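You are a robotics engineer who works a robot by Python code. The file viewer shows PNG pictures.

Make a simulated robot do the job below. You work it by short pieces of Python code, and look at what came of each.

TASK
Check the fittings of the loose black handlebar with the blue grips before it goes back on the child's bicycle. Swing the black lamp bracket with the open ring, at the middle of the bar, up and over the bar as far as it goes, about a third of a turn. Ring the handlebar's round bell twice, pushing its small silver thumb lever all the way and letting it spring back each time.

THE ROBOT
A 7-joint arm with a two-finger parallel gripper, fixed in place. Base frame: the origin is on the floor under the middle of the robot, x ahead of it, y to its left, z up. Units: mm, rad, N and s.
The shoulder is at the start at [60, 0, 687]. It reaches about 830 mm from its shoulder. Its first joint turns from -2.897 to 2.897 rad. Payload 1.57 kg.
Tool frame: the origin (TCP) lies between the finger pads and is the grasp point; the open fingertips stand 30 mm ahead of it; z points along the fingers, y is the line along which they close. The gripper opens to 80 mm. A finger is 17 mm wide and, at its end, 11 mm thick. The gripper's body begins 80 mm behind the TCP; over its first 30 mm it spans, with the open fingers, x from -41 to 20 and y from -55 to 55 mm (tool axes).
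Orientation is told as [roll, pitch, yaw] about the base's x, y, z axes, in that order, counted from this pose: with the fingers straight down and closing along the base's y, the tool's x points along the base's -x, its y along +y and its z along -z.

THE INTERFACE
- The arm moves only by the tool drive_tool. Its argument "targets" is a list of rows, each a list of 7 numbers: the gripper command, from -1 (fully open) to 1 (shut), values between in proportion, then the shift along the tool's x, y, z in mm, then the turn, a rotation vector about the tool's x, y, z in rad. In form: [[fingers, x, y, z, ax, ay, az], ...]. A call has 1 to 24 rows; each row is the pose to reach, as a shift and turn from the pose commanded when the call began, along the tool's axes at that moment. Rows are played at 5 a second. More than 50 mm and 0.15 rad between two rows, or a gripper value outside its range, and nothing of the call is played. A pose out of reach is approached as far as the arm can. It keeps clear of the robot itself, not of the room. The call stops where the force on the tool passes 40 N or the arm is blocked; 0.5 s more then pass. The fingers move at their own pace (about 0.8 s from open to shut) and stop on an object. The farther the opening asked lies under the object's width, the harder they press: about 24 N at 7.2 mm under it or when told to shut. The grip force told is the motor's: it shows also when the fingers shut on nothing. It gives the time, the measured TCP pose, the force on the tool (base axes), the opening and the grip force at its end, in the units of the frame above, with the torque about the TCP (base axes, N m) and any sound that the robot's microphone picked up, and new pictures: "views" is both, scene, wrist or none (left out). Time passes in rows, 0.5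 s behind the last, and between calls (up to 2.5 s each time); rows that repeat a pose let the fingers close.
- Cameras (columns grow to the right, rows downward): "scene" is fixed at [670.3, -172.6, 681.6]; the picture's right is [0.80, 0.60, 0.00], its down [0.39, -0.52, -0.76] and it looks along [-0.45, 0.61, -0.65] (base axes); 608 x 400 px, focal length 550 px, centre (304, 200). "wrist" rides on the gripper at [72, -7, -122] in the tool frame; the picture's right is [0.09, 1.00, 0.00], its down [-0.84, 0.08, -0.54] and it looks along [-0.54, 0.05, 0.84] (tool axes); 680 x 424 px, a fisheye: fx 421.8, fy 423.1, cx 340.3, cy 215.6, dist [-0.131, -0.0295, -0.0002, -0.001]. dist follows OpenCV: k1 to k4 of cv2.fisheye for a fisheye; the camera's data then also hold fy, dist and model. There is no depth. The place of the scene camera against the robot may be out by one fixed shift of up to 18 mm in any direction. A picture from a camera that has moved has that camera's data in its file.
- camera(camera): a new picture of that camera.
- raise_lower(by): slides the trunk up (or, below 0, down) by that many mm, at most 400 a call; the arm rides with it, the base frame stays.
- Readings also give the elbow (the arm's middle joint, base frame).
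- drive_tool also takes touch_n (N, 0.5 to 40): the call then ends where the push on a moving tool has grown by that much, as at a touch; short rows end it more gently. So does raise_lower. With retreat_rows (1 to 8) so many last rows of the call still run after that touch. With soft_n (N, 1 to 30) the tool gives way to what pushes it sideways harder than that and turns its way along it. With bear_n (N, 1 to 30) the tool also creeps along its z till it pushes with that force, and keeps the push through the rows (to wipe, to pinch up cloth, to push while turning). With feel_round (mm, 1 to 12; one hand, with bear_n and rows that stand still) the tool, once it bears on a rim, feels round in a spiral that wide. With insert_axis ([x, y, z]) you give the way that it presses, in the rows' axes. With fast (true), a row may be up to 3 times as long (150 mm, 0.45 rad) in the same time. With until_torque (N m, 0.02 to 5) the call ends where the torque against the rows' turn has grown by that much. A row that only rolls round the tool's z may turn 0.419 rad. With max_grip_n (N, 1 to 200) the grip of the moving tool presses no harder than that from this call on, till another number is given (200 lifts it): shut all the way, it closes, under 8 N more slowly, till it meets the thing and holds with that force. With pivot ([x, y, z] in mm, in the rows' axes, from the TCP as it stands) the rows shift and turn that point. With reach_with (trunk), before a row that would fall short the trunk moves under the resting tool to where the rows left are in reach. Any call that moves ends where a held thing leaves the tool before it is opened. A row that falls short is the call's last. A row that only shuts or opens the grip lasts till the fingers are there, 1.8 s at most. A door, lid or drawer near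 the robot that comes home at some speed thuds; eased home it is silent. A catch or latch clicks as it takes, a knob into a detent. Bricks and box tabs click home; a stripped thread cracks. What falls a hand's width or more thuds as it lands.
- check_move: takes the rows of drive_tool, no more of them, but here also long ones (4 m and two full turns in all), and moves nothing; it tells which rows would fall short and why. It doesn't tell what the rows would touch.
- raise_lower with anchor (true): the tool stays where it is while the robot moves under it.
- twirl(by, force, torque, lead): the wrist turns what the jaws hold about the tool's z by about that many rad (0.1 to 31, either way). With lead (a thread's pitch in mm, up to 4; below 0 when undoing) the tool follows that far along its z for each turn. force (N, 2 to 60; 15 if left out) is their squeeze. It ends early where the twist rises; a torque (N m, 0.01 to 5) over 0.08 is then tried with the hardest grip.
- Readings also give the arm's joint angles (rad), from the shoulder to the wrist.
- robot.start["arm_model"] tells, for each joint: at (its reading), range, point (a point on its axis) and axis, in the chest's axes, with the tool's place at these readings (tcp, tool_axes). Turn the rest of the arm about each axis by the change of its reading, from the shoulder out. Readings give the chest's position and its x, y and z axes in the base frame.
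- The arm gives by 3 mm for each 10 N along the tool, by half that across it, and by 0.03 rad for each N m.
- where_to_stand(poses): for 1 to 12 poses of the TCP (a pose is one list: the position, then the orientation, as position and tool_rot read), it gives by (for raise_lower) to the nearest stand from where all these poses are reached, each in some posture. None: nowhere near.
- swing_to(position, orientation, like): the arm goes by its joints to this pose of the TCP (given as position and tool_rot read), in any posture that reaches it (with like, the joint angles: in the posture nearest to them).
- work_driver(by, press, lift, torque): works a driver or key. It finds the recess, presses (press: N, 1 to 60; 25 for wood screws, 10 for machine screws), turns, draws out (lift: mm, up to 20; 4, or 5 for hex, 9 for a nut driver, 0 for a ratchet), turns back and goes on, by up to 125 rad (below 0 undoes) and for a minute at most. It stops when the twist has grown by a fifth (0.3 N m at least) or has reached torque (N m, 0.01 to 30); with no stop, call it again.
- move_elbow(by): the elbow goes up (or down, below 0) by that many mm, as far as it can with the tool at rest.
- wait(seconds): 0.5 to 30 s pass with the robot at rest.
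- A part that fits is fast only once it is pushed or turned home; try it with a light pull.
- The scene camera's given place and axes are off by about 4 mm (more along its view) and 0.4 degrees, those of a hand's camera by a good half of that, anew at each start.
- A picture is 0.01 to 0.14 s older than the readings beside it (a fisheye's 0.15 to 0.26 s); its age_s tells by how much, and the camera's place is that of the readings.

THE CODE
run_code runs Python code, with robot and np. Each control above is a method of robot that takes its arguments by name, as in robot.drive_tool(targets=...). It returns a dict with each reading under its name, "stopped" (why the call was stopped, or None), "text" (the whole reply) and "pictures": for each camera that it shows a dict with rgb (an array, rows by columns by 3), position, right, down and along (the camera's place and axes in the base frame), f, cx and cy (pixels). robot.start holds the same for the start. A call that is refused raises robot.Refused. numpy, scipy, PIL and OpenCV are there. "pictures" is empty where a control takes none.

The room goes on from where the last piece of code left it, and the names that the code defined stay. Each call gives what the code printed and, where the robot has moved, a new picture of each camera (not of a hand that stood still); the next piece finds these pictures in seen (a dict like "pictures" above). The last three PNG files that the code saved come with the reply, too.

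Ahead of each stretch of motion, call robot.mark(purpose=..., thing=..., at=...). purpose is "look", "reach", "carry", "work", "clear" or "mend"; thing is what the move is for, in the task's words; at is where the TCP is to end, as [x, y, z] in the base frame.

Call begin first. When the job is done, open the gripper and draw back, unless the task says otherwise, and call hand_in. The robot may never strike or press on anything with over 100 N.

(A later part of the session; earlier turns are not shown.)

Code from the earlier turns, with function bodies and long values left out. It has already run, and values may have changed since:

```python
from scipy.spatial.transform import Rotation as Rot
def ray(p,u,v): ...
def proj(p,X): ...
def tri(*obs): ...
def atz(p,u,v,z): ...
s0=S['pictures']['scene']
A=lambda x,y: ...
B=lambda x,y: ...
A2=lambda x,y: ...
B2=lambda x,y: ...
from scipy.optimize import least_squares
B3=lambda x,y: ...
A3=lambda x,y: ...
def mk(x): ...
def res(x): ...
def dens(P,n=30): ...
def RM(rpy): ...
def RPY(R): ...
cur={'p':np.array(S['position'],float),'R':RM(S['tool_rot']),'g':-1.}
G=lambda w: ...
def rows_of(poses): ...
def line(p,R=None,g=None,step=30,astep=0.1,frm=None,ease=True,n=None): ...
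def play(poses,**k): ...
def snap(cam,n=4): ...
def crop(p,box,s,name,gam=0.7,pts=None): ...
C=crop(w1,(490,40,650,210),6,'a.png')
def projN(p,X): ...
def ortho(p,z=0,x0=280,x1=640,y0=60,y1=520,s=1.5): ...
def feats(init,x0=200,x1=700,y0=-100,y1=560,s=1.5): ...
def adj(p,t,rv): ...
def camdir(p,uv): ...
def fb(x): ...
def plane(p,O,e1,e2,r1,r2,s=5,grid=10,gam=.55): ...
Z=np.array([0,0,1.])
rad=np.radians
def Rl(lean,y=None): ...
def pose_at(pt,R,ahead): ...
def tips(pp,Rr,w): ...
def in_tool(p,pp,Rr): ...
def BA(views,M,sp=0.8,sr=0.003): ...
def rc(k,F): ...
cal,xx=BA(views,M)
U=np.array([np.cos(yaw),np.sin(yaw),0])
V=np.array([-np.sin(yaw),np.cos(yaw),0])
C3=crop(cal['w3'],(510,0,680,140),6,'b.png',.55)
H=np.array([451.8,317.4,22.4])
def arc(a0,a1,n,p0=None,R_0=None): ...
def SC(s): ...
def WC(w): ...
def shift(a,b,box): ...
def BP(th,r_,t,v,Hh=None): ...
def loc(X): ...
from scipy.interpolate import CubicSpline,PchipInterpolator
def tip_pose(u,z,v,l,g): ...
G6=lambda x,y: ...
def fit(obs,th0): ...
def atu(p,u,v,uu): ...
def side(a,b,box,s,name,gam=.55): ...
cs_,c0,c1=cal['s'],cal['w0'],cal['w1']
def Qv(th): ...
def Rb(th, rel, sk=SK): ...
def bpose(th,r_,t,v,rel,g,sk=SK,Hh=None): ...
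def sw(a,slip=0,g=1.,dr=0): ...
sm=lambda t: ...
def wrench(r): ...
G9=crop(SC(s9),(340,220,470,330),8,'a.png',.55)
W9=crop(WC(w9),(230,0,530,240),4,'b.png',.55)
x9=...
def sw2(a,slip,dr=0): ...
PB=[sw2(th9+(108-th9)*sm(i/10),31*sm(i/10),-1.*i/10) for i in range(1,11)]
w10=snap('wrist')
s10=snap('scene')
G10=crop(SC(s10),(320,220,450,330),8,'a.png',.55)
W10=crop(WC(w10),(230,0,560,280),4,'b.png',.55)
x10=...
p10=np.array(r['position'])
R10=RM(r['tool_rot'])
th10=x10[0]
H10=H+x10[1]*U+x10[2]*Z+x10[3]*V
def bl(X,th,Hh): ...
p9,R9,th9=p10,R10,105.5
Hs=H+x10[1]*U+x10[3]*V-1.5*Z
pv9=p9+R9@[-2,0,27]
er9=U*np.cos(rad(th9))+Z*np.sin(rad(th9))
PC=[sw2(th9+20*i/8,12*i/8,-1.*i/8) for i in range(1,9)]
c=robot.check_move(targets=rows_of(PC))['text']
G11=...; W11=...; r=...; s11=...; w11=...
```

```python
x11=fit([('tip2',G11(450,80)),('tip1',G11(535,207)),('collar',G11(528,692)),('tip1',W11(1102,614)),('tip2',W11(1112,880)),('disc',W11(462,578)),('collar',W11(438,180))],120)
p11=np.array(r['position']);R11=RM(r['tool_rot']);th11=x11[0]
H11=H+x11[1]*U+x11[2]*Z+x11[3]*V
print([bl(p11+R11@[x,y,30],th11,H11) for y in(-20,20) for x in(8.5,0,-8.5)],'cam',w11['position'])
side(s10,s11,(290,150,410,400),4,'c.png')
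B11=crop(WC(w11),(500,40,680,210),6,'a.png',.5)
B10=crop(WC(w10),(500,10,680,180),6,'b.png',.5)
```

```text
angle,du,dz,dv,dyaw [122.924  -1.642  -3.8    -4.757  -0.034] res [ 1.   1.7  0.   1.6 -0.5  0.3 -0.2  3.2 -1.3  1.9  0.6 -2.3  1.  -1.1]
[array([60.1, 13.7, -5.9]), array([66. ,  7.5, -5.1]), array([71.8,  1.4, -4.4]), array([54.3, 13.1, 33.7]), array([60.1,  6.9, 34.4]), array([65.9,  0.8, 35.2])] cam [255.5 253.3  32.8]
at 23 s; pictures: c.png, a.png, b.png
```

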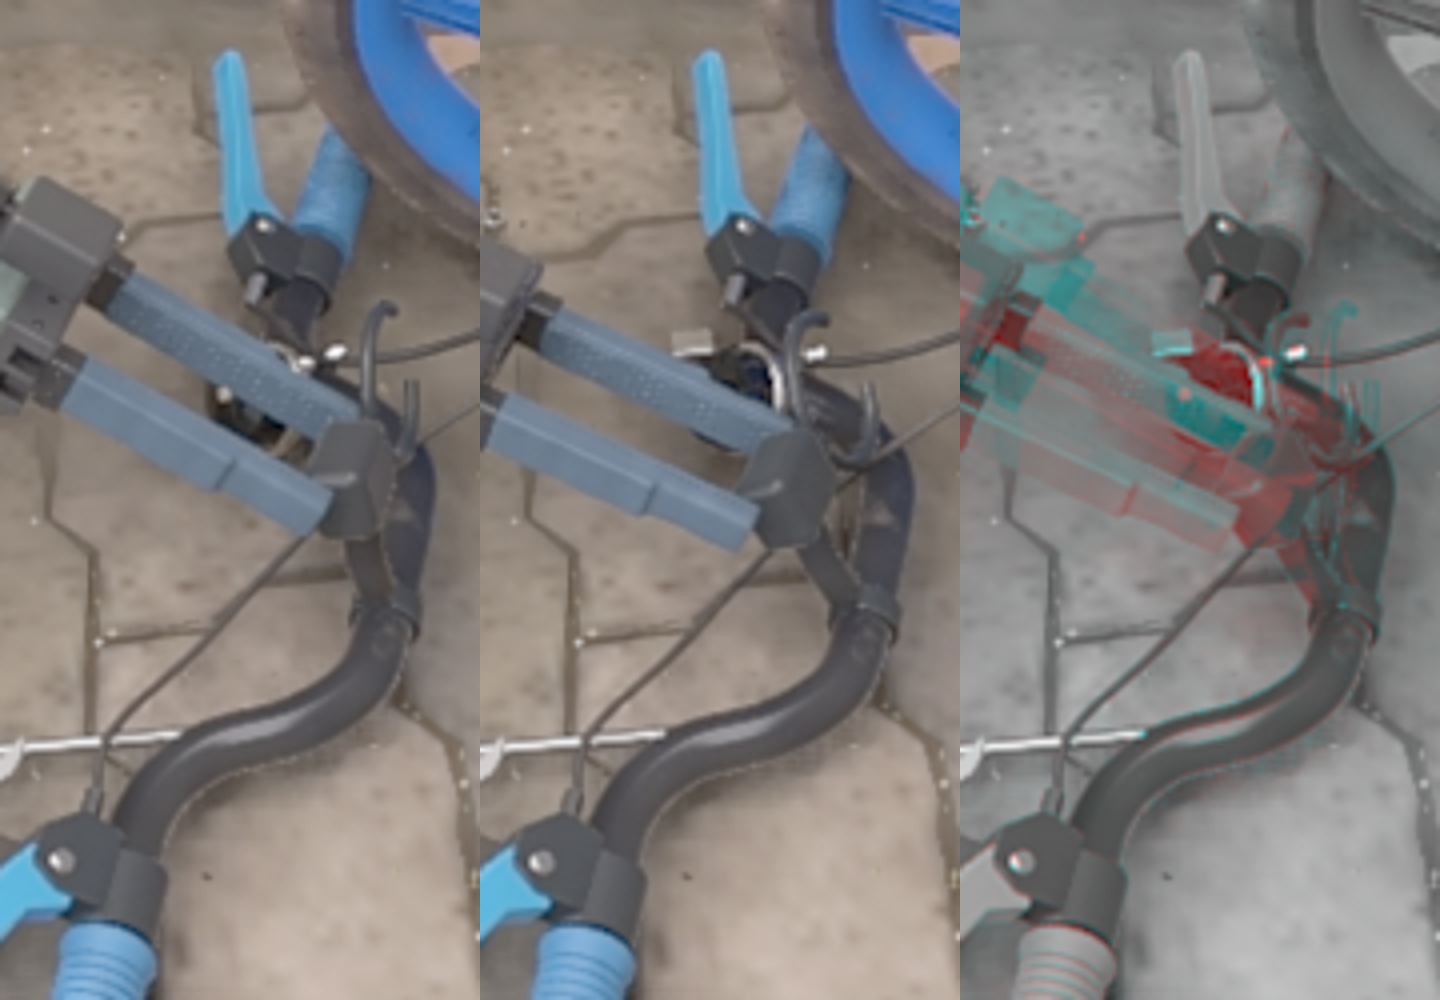

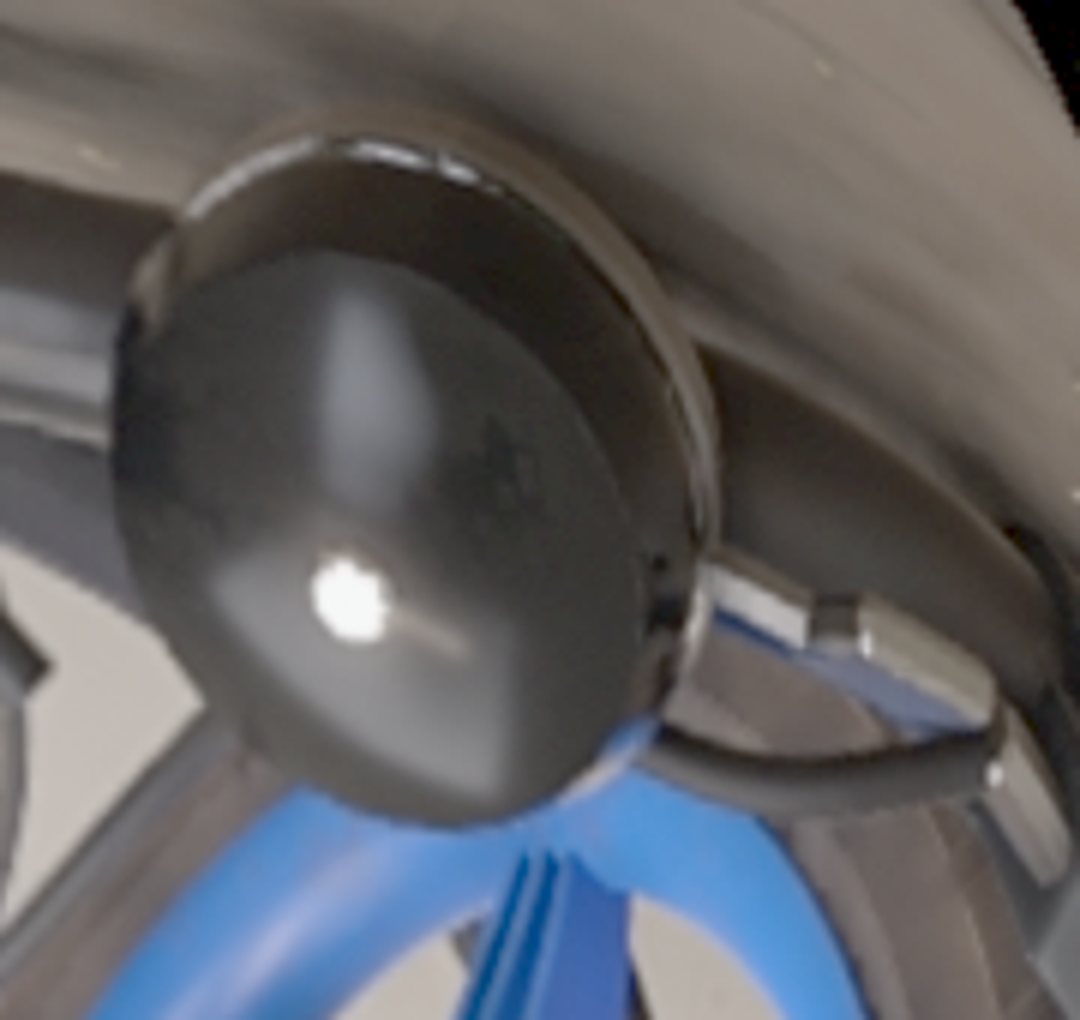

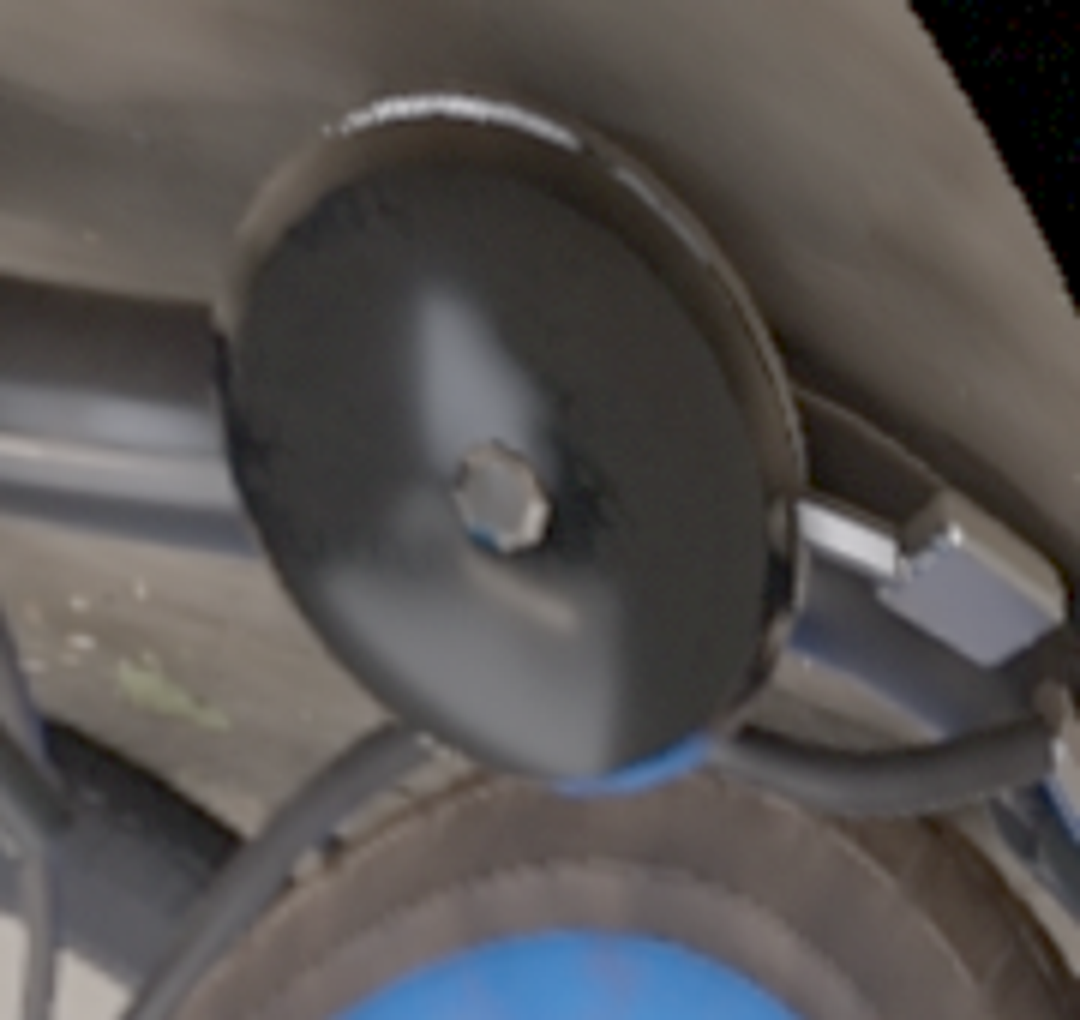

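```python
p9,R9,th9=cur['p'].copy(),cur['R'].copy(),123
Hs=H11.copy();pv9=p9+R9@[-3,0,27];er9=U*np.cos(rad(th9))+Z*np.sin(rad(th9))
PC=[sw2(th9+8*i/5,8.5*i/5,-.5*i/5) for i in range(1,6)]
PC=[(p+V*1.2*(i+1)/5,R,g) for i,(p,R,g) in enumerate(PC)]
print(PC[-1][0]+PC[-1][1]@[72,-7,-122])
c=robot.check_move(targets=rows_of(PC))['text'];print(c)
if c.startswith('every'):
    robot.mark(purpose='work',thing='lamp bracket',at=list(PC[-1][0]))
    r=play(PC,touch_n=4);print(r['stopped'],PC[-1][0],RPY(PC[-1][1]));wrench(r)
    w12=snap('wrist');s12=snap('scene')
    print('near lever',shift(s0,s12,(295,355,335,390)),'far tip',shift(s0,s12,(340,158,356,180)))
    G12=crop(SC(s12),(320,220,450,330),8,'a.png',.55)
    W12=crop(WC(w12),(230,0,560,280),4,'b.png',.55)
    side(s11,s12,(290,150,410,400),4,'c.png')
```

```text
[244.708 256.054  26.654]
every row is in reach
time: 24.4
position: [380.8, 303.5, 74.3]
tool_rot: [-0.485, -1.313, 0.754]
force: [-0.3, 2.2, 2.1]
moment: [-0.1, -0.04, -0.08]
gripper_width: 39.9
gripper_force: 12.7
joint angles: [-0.656, 0.066, -0.571, 0.878, -1.726, -0.935, 2.079]
elbow: [85.7, 40.2, 329.4]
joints allow a turn about the tool's z of: [0.873, -5.061]
trunk travel left (down, up): [-1.0, 989.0]
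chest position: [0.4, 0.7, 626.0]
chest axes: [[1.0, 0.0, 0.0001], [0.0, 1.0, 0.0002], [-0.0001, -0.0002, 1.0]]
stopped in row 3: the force on the tool changed by as much as was asked; the commanded pose now lies on the row's line, as far along as the tool got
stopped in row 3: the force on the tool changed by as much as was asked; the commanded pose now lies on the row's line, as far along as the tool got [372.752 302.441  66.276] [-0.399 -1.308  0.653]
F uvz [0.537 2.154 2.1  ] M about hinge [-0.19   0.176 -0.239]
near lever (array([-3. ,  0.4]), 0.98) far tip (array([0. , 0.6]), 0.95)
at 24 s; pictures: scene, wrist, a.png, b.png, c.png
```

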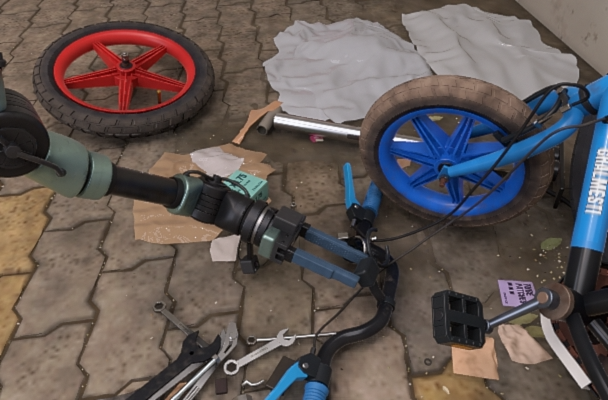

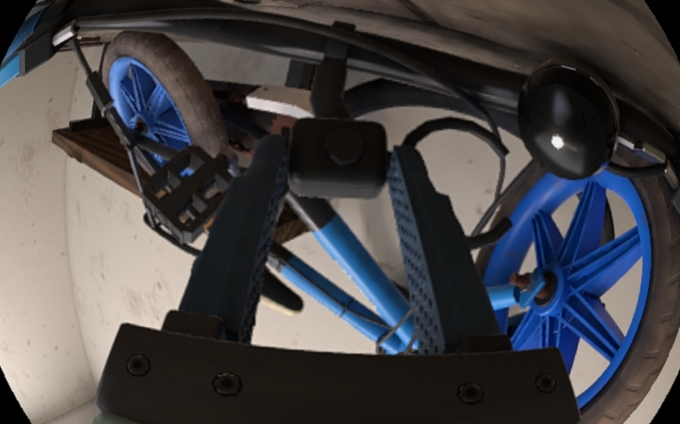

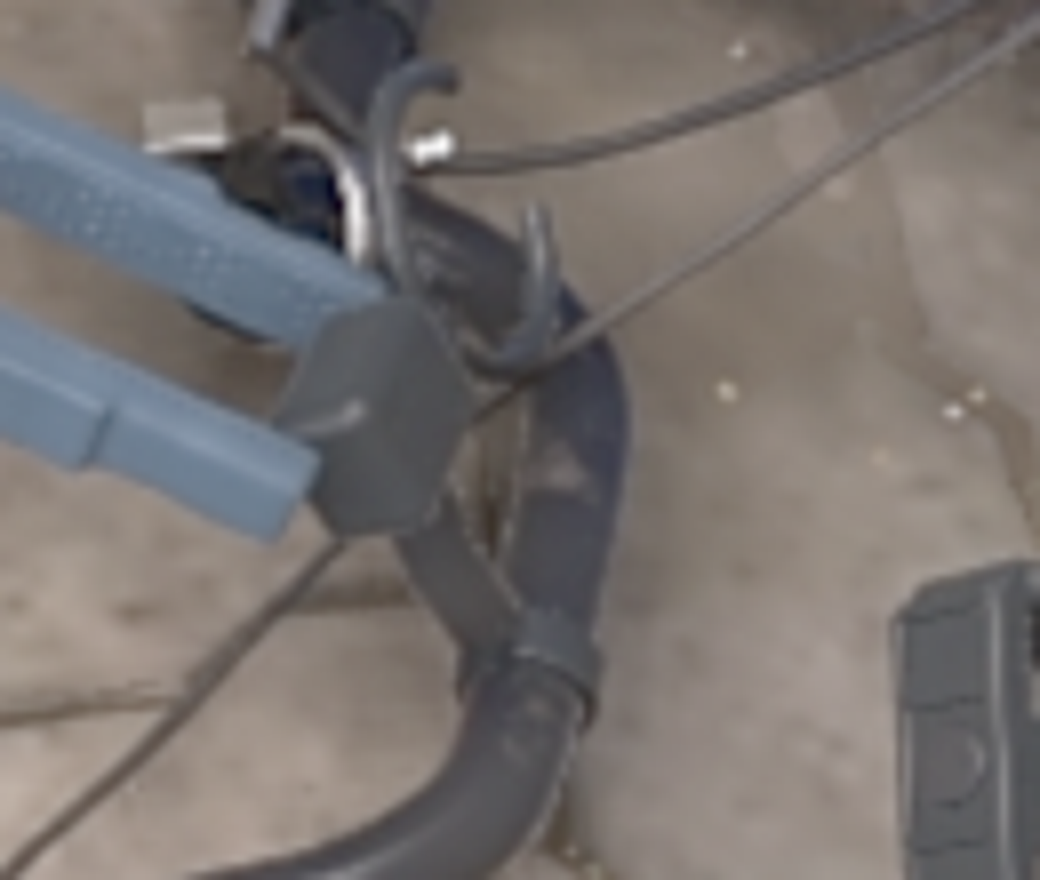

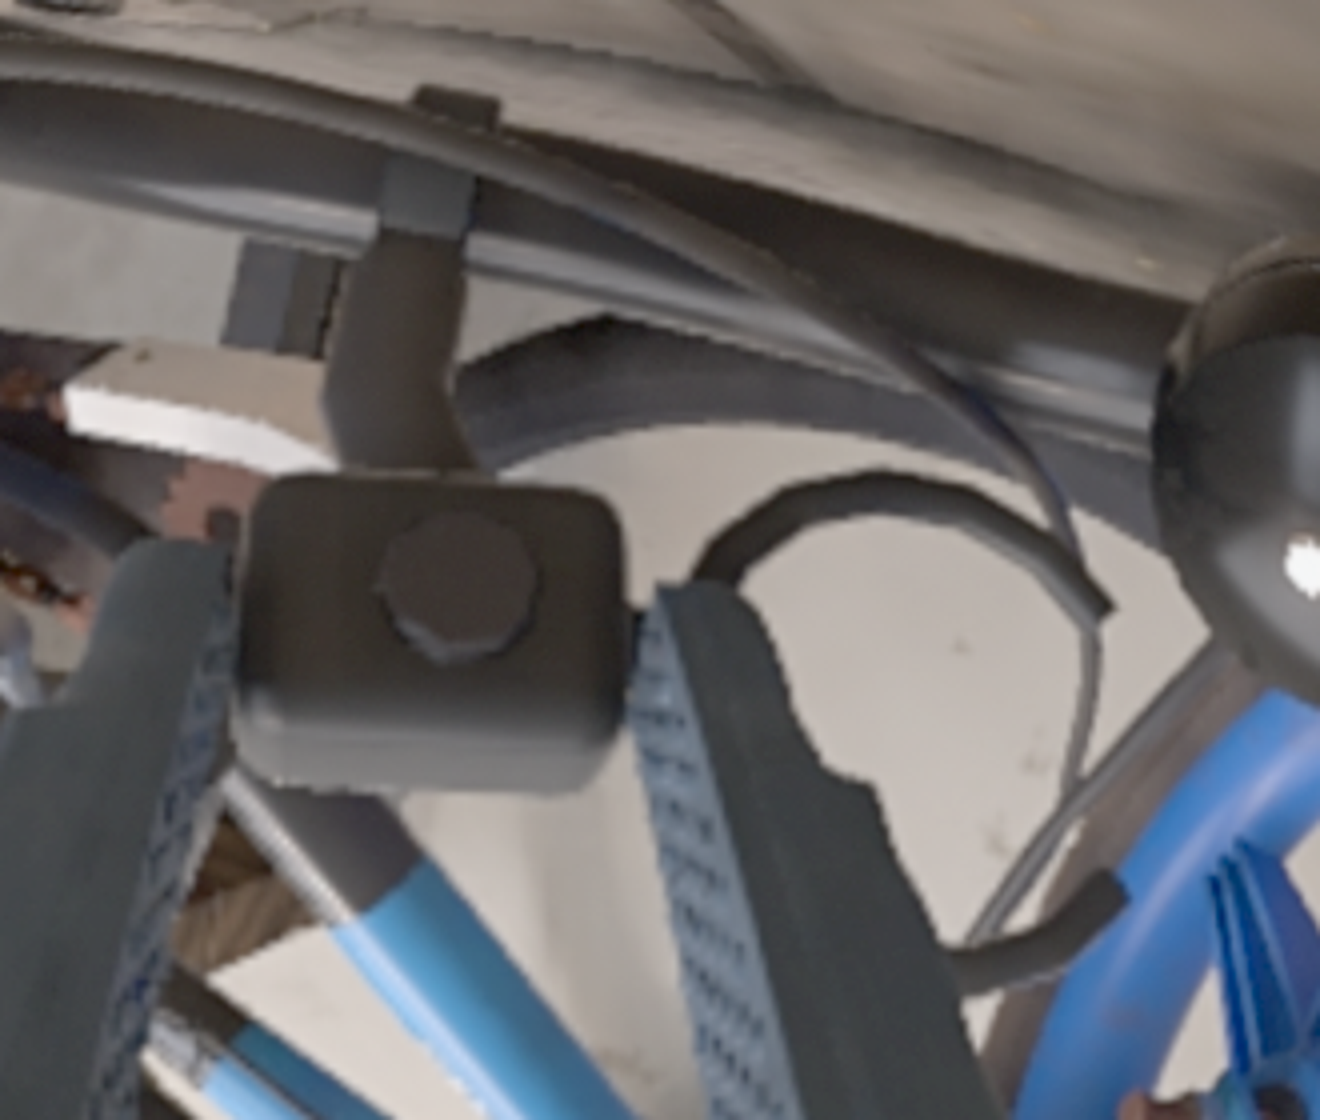

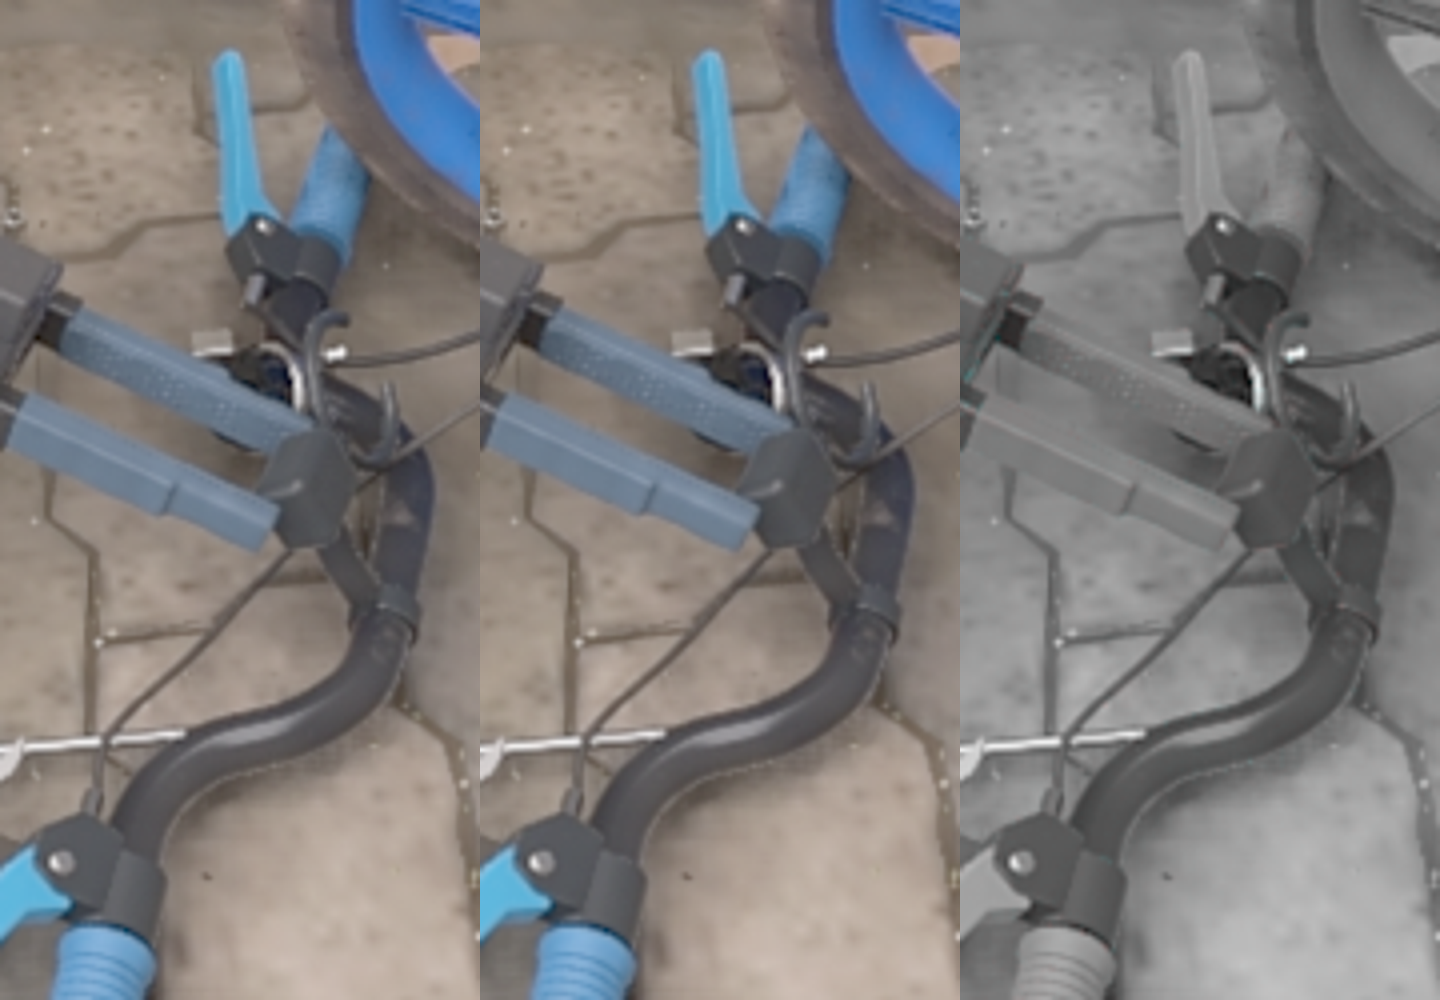

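```python
c1,c3=cal['w1'],cal['w3']
C1=lambda x,y:(c1,)+C(x,y)[1:]; C3c=lambda x,y:(c3,)+C3(x,y)[1:]
BS0=crop(cal['s'],(330,218,385,270),16,'a.png',.55)
BS=crop(SC(s12),(330,218,385,270),16,'b.png',.55)
for n,a,b in[('front in',(467,138),(503,5)),('front out',(530,135),(585,15)),('back out',(555,243),(630,182)),('back in',(495,252),(552,175))]:
    print(n,tri(C1(*a),C3c(*b)))
for n,a,b,c in[('front in',(955,535),(865,645),(146,150)),('front out',(1065,615),(995,720),(146,104)),('back out',(990,668),(920,745),(220,97)),('back in',(880,592),(800,655),(226,143))]:
    print(n,tri(B10(*a),B11(*b),G11(*c)))
print('screw',tri(B10(503,497),B11(350,600),G10(208,230)))
```

```text
front in (array([319.6, 386.3,  25.8]), [0.1, 0.1])
front out (array([312.8, 392.1,  31.2]), [0.3, 0.3])
back out (array([323.3, 406.7,  27.2]), [0.3, 0.3])
back in (array([331.2, 399. ,  25.5]), [0.3, 0.3])
front in (array([319.7, 384.3,  23.8]), [0.5, 1.1, 1.1])
front out (array([311.8, 396.3,  22.7]), [0.9, 1.1, 1.4])
back out (array([323.9, 405.4,  25.7]), [1.0, 0.5, 0.6])
back in (array([332. , 395.4,  25.1]), [0.3, 0.3, 0.5])
screw (array([347.9, 363.4,  34.8]), [1.1, 1.5, 1.0])
at 24 s; pictures: a.png, b.png
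```

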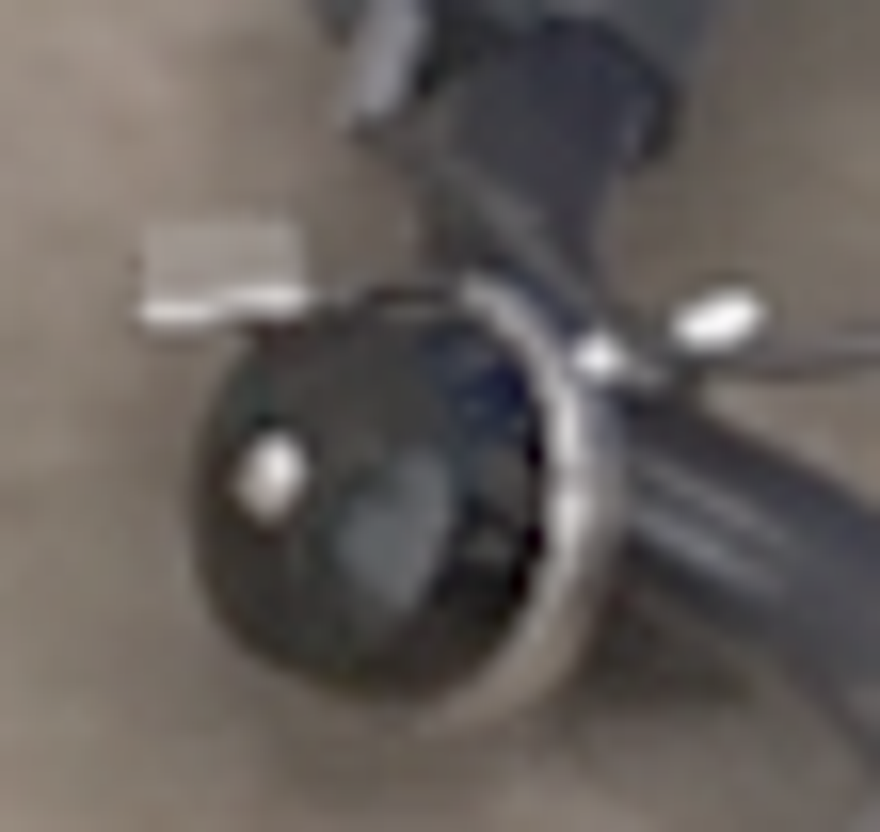

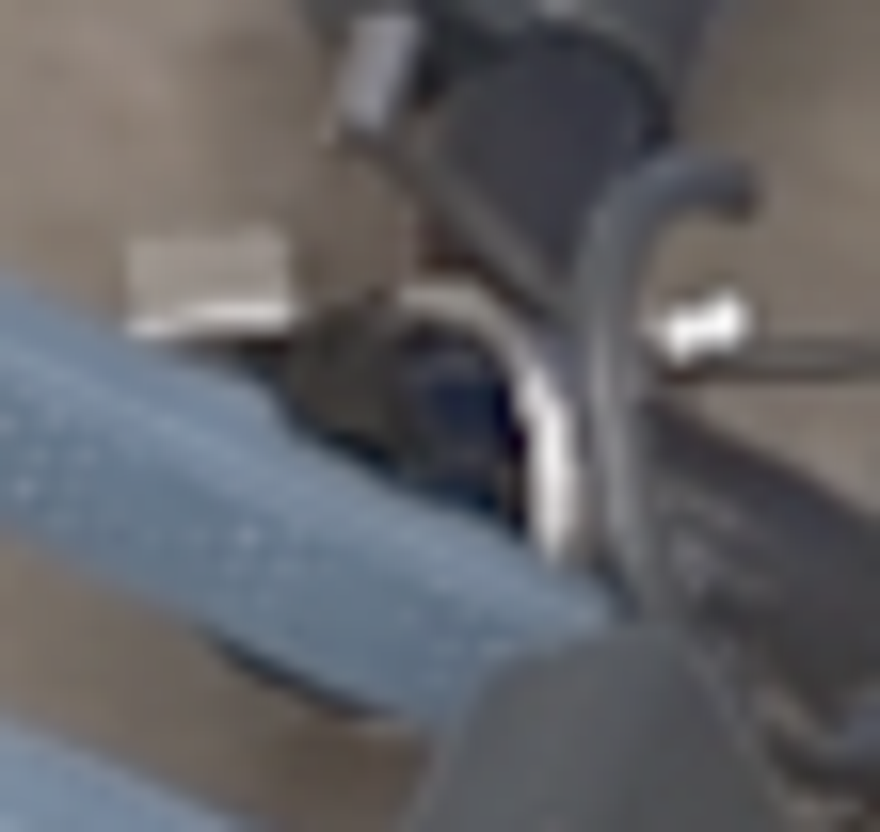

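```python
from scipy.spatial.transform import Slerp
pad=np.array([321.8,395.5,25.])
yb=.72;Ub=np.array([np.cos(yb),np.sin(yb),0]);Vb=np.array([-np.sin(yb),np.cos(yb),0])
Rp=RM([-rad(10),-rad(10),yb]);print(Rp[:,2]@Ub,Rp[:,2]@Vb)
tipc=cur['p']+30*cur['R'][:,2]
end=pad+4*Vb-Rp[:,2]*20
K=np.array([list(tipc)+[0],list(tipc-cur['R'][:,2]*24+Z*2)+[.06],[360,313,88,.32],[334,355,86,.68],[315,392,66,.95],list(end)+[1]])
cs=PchipInterpolator([0,3,6.5,10.5,14,16],K);sl=Slerp([0,1],Rot.from_matrix([cur['R'],Rp]))
P=[(cur['p'],cur['R'],G(50))]
for t in range(1,17):
    k=cs(t);R=sl(float(np.clip(k[3],0,1))).as_matrix();P.append((k[:3]-30*R[:,2],R,float(np.interp(t,[0,4,11],[G(50),G(50),1]))))
c=robot.check_move(targets=rows_of(P+[(P[-1][0]+Rp[:,2]*42,Rp,1)]))['text'];print(c)
if c.startswith('every'):
    robot.mark(purpose='clear',thing='lamp bracket',at=list(P[3][0]))
    r=play(P[:4],max_grip_n=200)
    s13a=snap('scene',2)
    robot.mark(purpose='reach',thing="bell's thumb lever",at=list(P[-1][0]))
    r=play(P[4:]);print(P[-1][0],RPY(Rp))
    w13=snap('wrist');s13=snap('scene')
    side(s12,s13,(290,150,410,400),4,'c.png')
    G13=crop(SC(s13),(315,200,405,310),10,'a.png',.55)
    W13=crop(WC(w13),(150,0,450,240),4,'b.png',.55)
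```

```text
0.17101007166283436 -0.17364817766693036
every row is in reach
time: 25.8
position: [358.2, 297.6, 82.9]
tool_rot: [-0.398, -1.242, 0.678]
force: [0.4, -0.2, 0.2]
moment: [0.01, 0.0, -0.02]
gripper_width: 49.9
gripper_force: 0.2
joint angles: [-0.616, -0.068, -0.532, 1.112, -1.651, -0.85, 1.866]
elbow: [56.5, 16.3, 320.9]
joints allow a turn about the tool's z of: [1.047, -4.712]
trunk travel left (down, up): [-1.0, 989.0]
chest position: [0.4, 0.8, 626.0]
chest axes: [[1.0, 0.0, 0.0], [0.0, 1.0, 0.0], [0.0, 0.0, 1.0]]
time: 28.8
position: [306.6, 399.4, 74.7]
tool_rot: [-0.17, -0.168, 0.718]
force: [-0.5, 0.1, 0.4]
moment: [-0.03, -0.01, -0.01]
gripper_width: 0.2
gripper_force: 18.8
joint angles: [-0.791, 0.492, -0.595, 0.976, 0.035, -1.356, 0.623]
elbow: [163.6, 128.5, 374.4]
joints allow a turn about the tool's z of: [2.443, -4.014]
trunk travel left (down, up): [-1.0, 989.0]
chest position: [0.4, 0.8, 626.0]
chest axes: [[1.0, 0.0, 0.0], [0.0, 1.0, 0.0], [0.0, 0.0, 1.0]]
[307.009 399.397  73.492] [-0.175 -0.175  0.72 ]
at 29 s; pictures: scene, wrist, c.png, a.png, b.png
```

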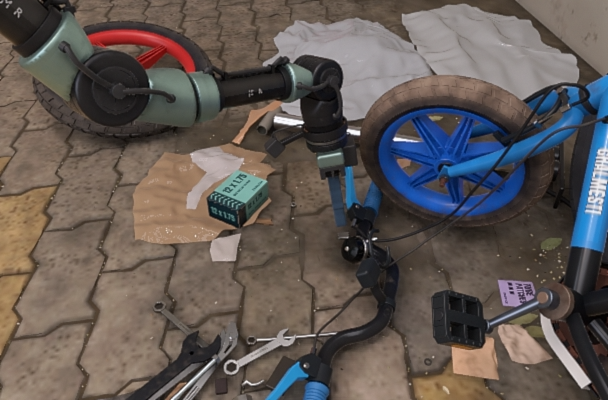

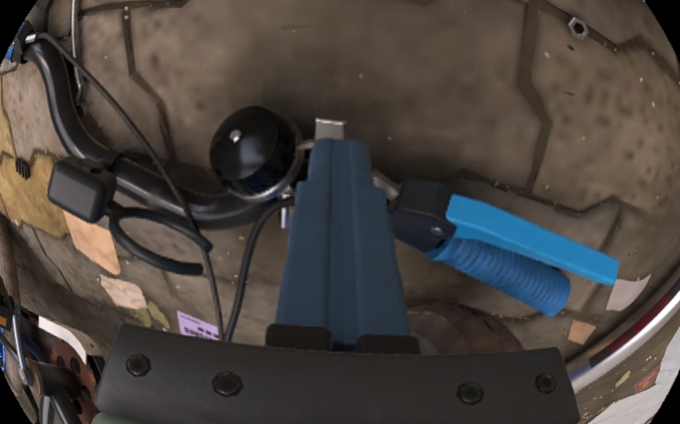

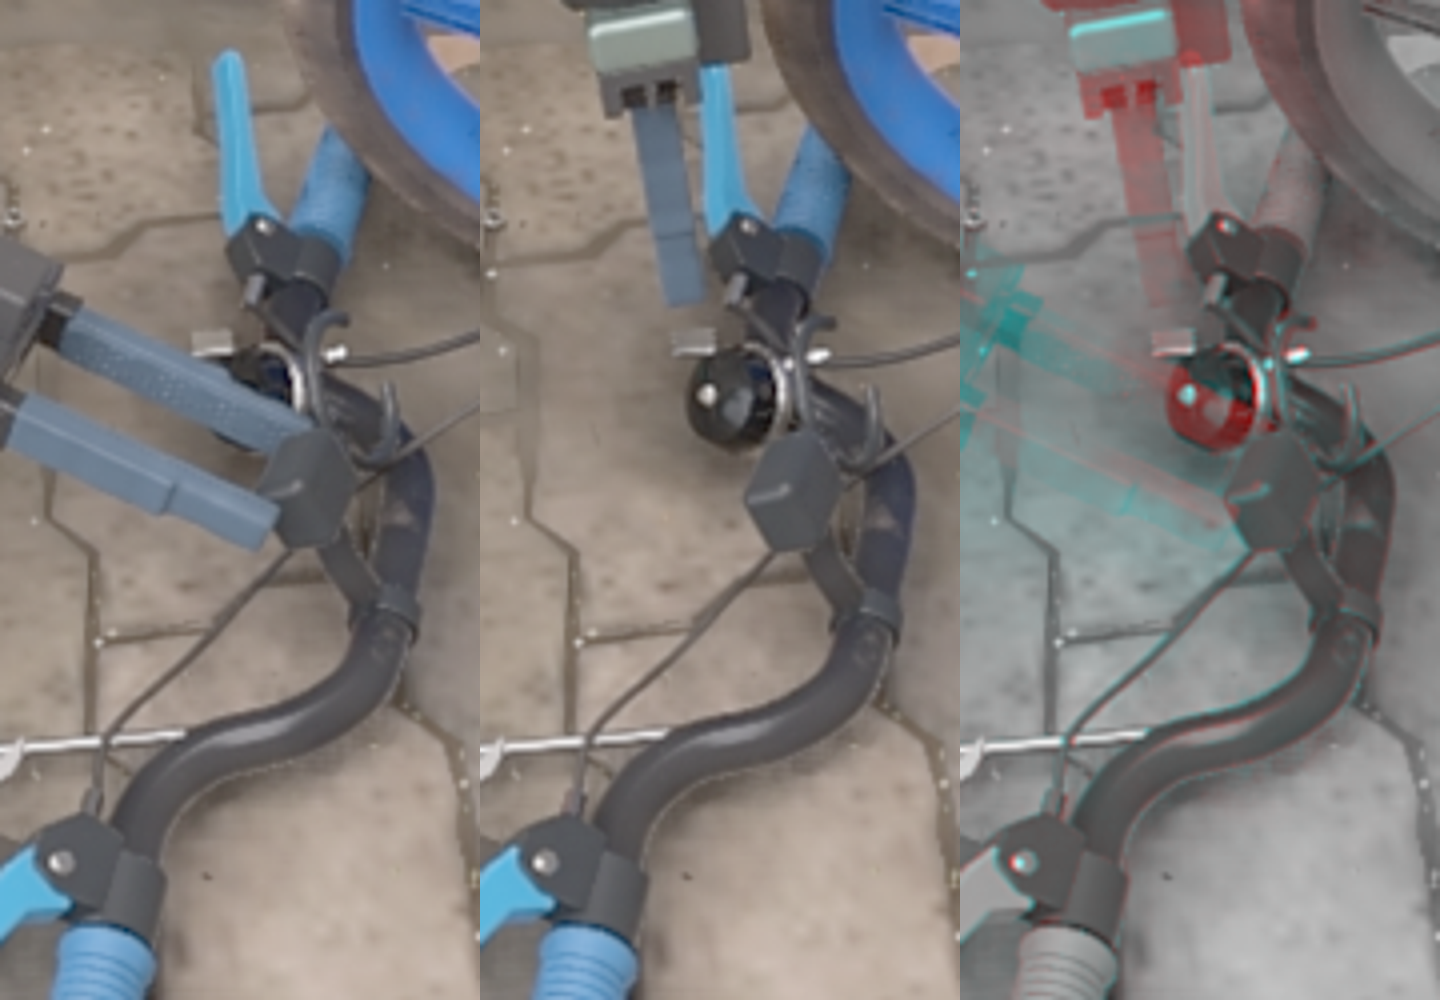

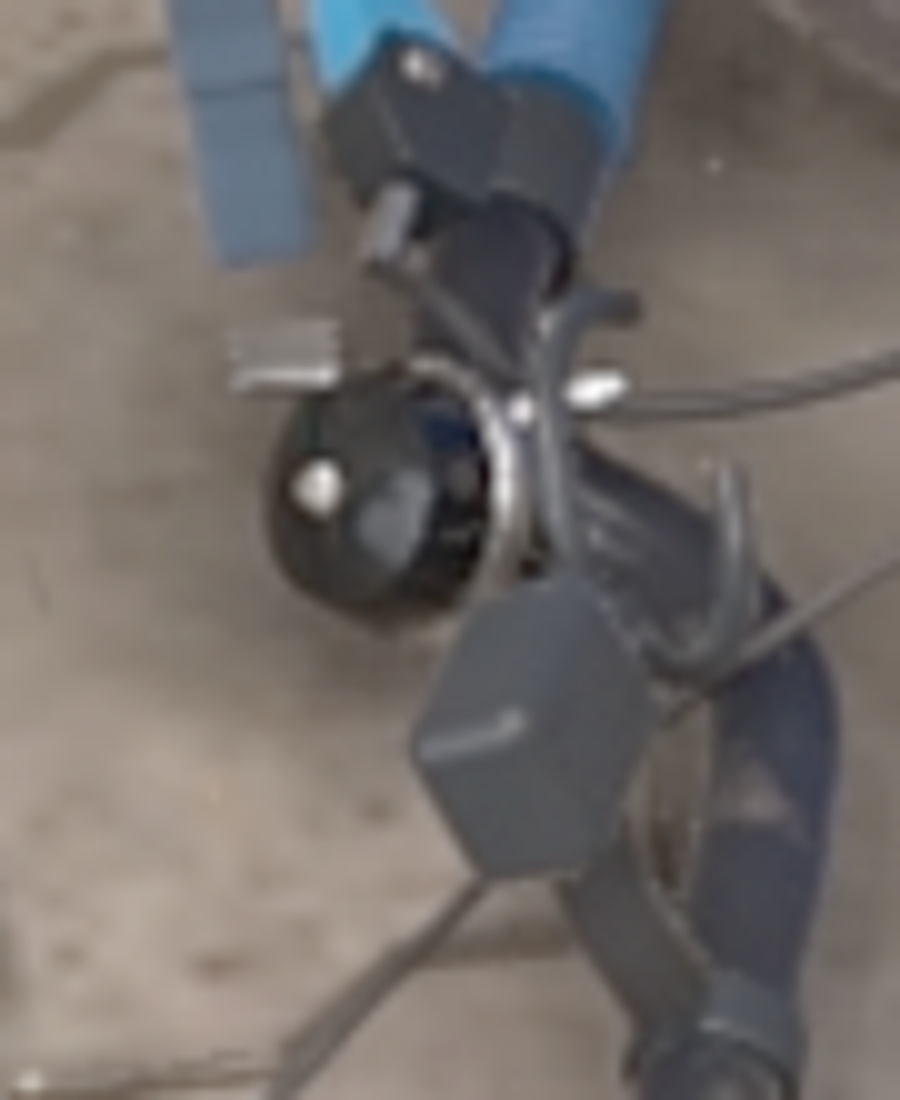

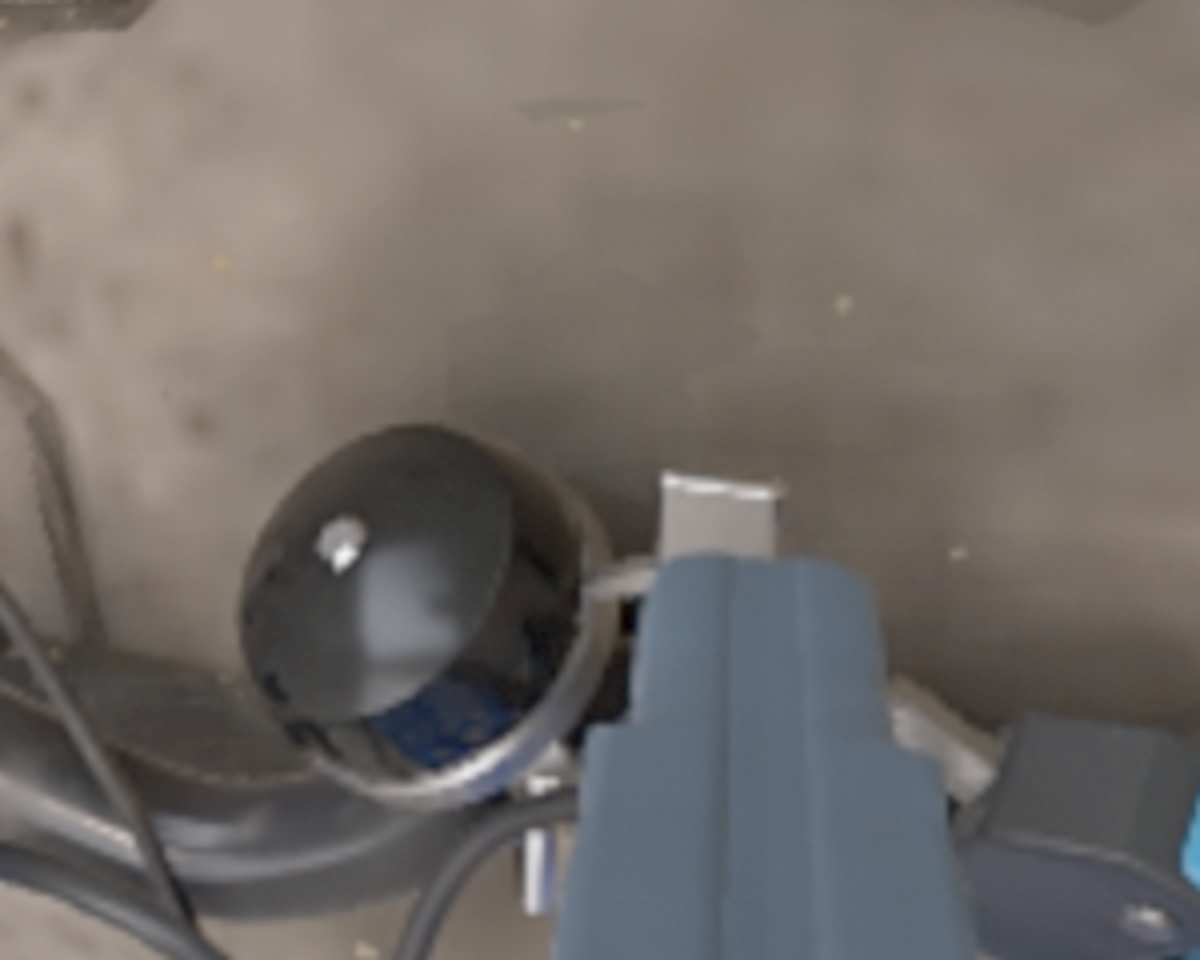

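```python
scr=tri(G13(318,487),W13(342,542));print('screw',scr)
fi=tri(G13(232,378),W13(665,480));fo=tri(G13(232,325),W13(780,490));print(fi,fo)
def circ(obs,scr):
    def f(x):
        c=x[:3];a=np.array([np.cos(x[3])*np.cos(x[4]),np.sin(x[3])*np.cos(x[4]),np.sin(x[4])]);e1=np.cross(a,Z);e1/=np.linalg.norm(e1);e2=np.cross(a,e1)
        t=np.linspace(0,2*np.pi,3000)[:,None];X=c+x[5]*(np.cos(t)*e1+np.sin(t)*e2);rr=[]
        for p,u,v in obs:
            uv=projN(p,X);d=uv-[u,v];i=np.argmin((d*d).sum(1)[:-1]);tt=uv[i+1]-uv[i];rr.append((tt[0]*d[i,1]-tt[1]*d[i,0])/np.linalg.norm(tt))
        return np.r_[rr,(scr-c)@e1*2,(scr-c)@e2*2]
    o=least_squares(f,[362,378,27,-2.5,.4,26],diff_step=1e-4);x=o.x
    a=np.array([np.cos(x[3])*np.cos(x[4]),np.sin(x[3])*np.cos(x[4]),np.sin(x[4])]);print(x[:3],a,x[5],o.fun.round(1));return x[:3],a
rim13=[G13(420,362),G13(470,385),G13(500,440),G13(503,500),G13(488,560),W13(320,765),W13(370,792),W13(420,796),W13(470,775),W13(520,738),W13(570,670)]
cB,aB=circ(rim13,scr[0])
rim0=[BS0(470,285),BS0(535,335),BS0(568,420),BS0(570,510),BS0(545,610),C1(232,408),C1(300,457),C1(365,467),C1(430,443),C1(472,390),C3c(170,345),C3c(260,405),C3c(340,432),C3c(420,437),C3c(500,408),C3c(548,350)]
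c0_,a0_=circ(rim0,tri((cs_,)+A(268,388)[1:],C1(316,238),C3c(304,65))[0])
p13=np.array(r['position']);R13=RM(r['tool_rot'])
padc=(fi[0]+fo[0])/2+8.5*Ub;print('pad',padc,'in tool',R13.T@(padc-p13))
for an in(0,.2,.4,.5,.6,.7):
    q_=cB+Rot.from_rotvec(aB*an).apply(padc-cB);print(an,q_,R13.T@(q_-p13))
```

```text
screw (array([348.5, 363.3,  36. ]), [0.9, 0.9])
(array([319.1, 384. ,  27.2]), [0.3, 0.3]) (array([311.4, 394.1,  26.3]), [1.3, 1.3])
[356.735 379.902  26.236] [-0.386 -0.795  0.468] 21.132181435232184 [-0.3 -0.7 -0.7 -0.3 -0.  -0.1  0.5 -0.5  0.2  0.2  0.2  0.3  0.1]
[355.721 379.754  26.974] [-0.341 -0.738  0.583] 21.714145714321155 [-0.4 -0.4 -0.1 -0.1 -0.5  0.6 -0.1 -0.5 -0.6 -0.6 -0.4  0.   0.2  0.3
  0.7  0.4  0.2 -0.2]
pad [321.64  394.655  26.75 ] in tool [-0.072 -5.044 50.224]
0 [321.64  394.655  26.75 ] [-0.072 -5.044 50.224]
0.2 [320.871 391.104  20.086] [ 3.917 -6.152 56.587]
0.4 [321.5   387.041  13.705] [ 7.152 -8.573 63.012]
0.5 [322.332 384.867  10.701] [  8.446 -10.248  66.168]
0.6 [323.501 382.628   7.862] [  9.505 -12.212  69.245]
0.7 [324.994 380.345   5.216] [ 10.32  -14.443  72.211]
at 29 s; pictures: none, as the robot has not moved
```

```python
cur.update(p=p13.copy(),R=R13.copy())
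def lev(an,up=0):
    q_=cB+Rot.from_rotvec(aB*an).apply(padc-cB)
    return (q_+R13@[0,4+2*max(an,0),-30-up],R13,1.)
P=[lev(0,13),lev(0,7),lev(0,3),lev(0)]+[lev(a) for a in(.07,.14,.21,.28)]
robot.mark(purpose='work',thing="bell's thumb lever",at=list(P[-1][0]))
r=play(P,touch_n=6);print(r['stopped'],P[-1][0])
def look(tag=''):
    w=snap('wrist');s=snap('scene')
    print('near lever',shift(s13,s,(295,355,335,390)),'bell',shift(s13,s,(342,244,362,262)),'block',shift(s13,s,(356,260,382,290)))
    side(s13,s,(320,200,400,290),6,'c.png')
    return w,s,crop(WC(w),(170,50,430,240),5,'b.png',.55)
w14,s14,W14=look()
```

```text
time: 31.0
position: [311.3, 393.3, 46.4]
tool_rot: [-0.165, -0.17, 0.717]
force: [0.1, 0.8, 1.4]
moment: [0.04, 0.02, -0.02]
gripper_width: 0.2
gripper_force: 18.7
joint angles: [-0.812, 0.515, -0.59, 0.834, 0.047, -1.236, 0.628]
elbow: [166.1, 137.2, 376.6]
joints allow a turn about the tool's z of: [2.443, -4.014]
trunk travel left (down, up): [-1.0, 989.0]
chest position: [0.4, 0.8, 626.0]
chest axes: [[1.0, 0.0, 0.0], [0.0, 1.0, 0.0001], [0.0, -0.0001, 1.0]]
None [311.033 393.571  45.875]
near lever (array([0., 0.]), 1.0) bell (array([0., 0.]), 1.0) block (array([0., 0.]), 1.0)
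at 31 s; pictures: scene, wrist, c.png, b.png
```

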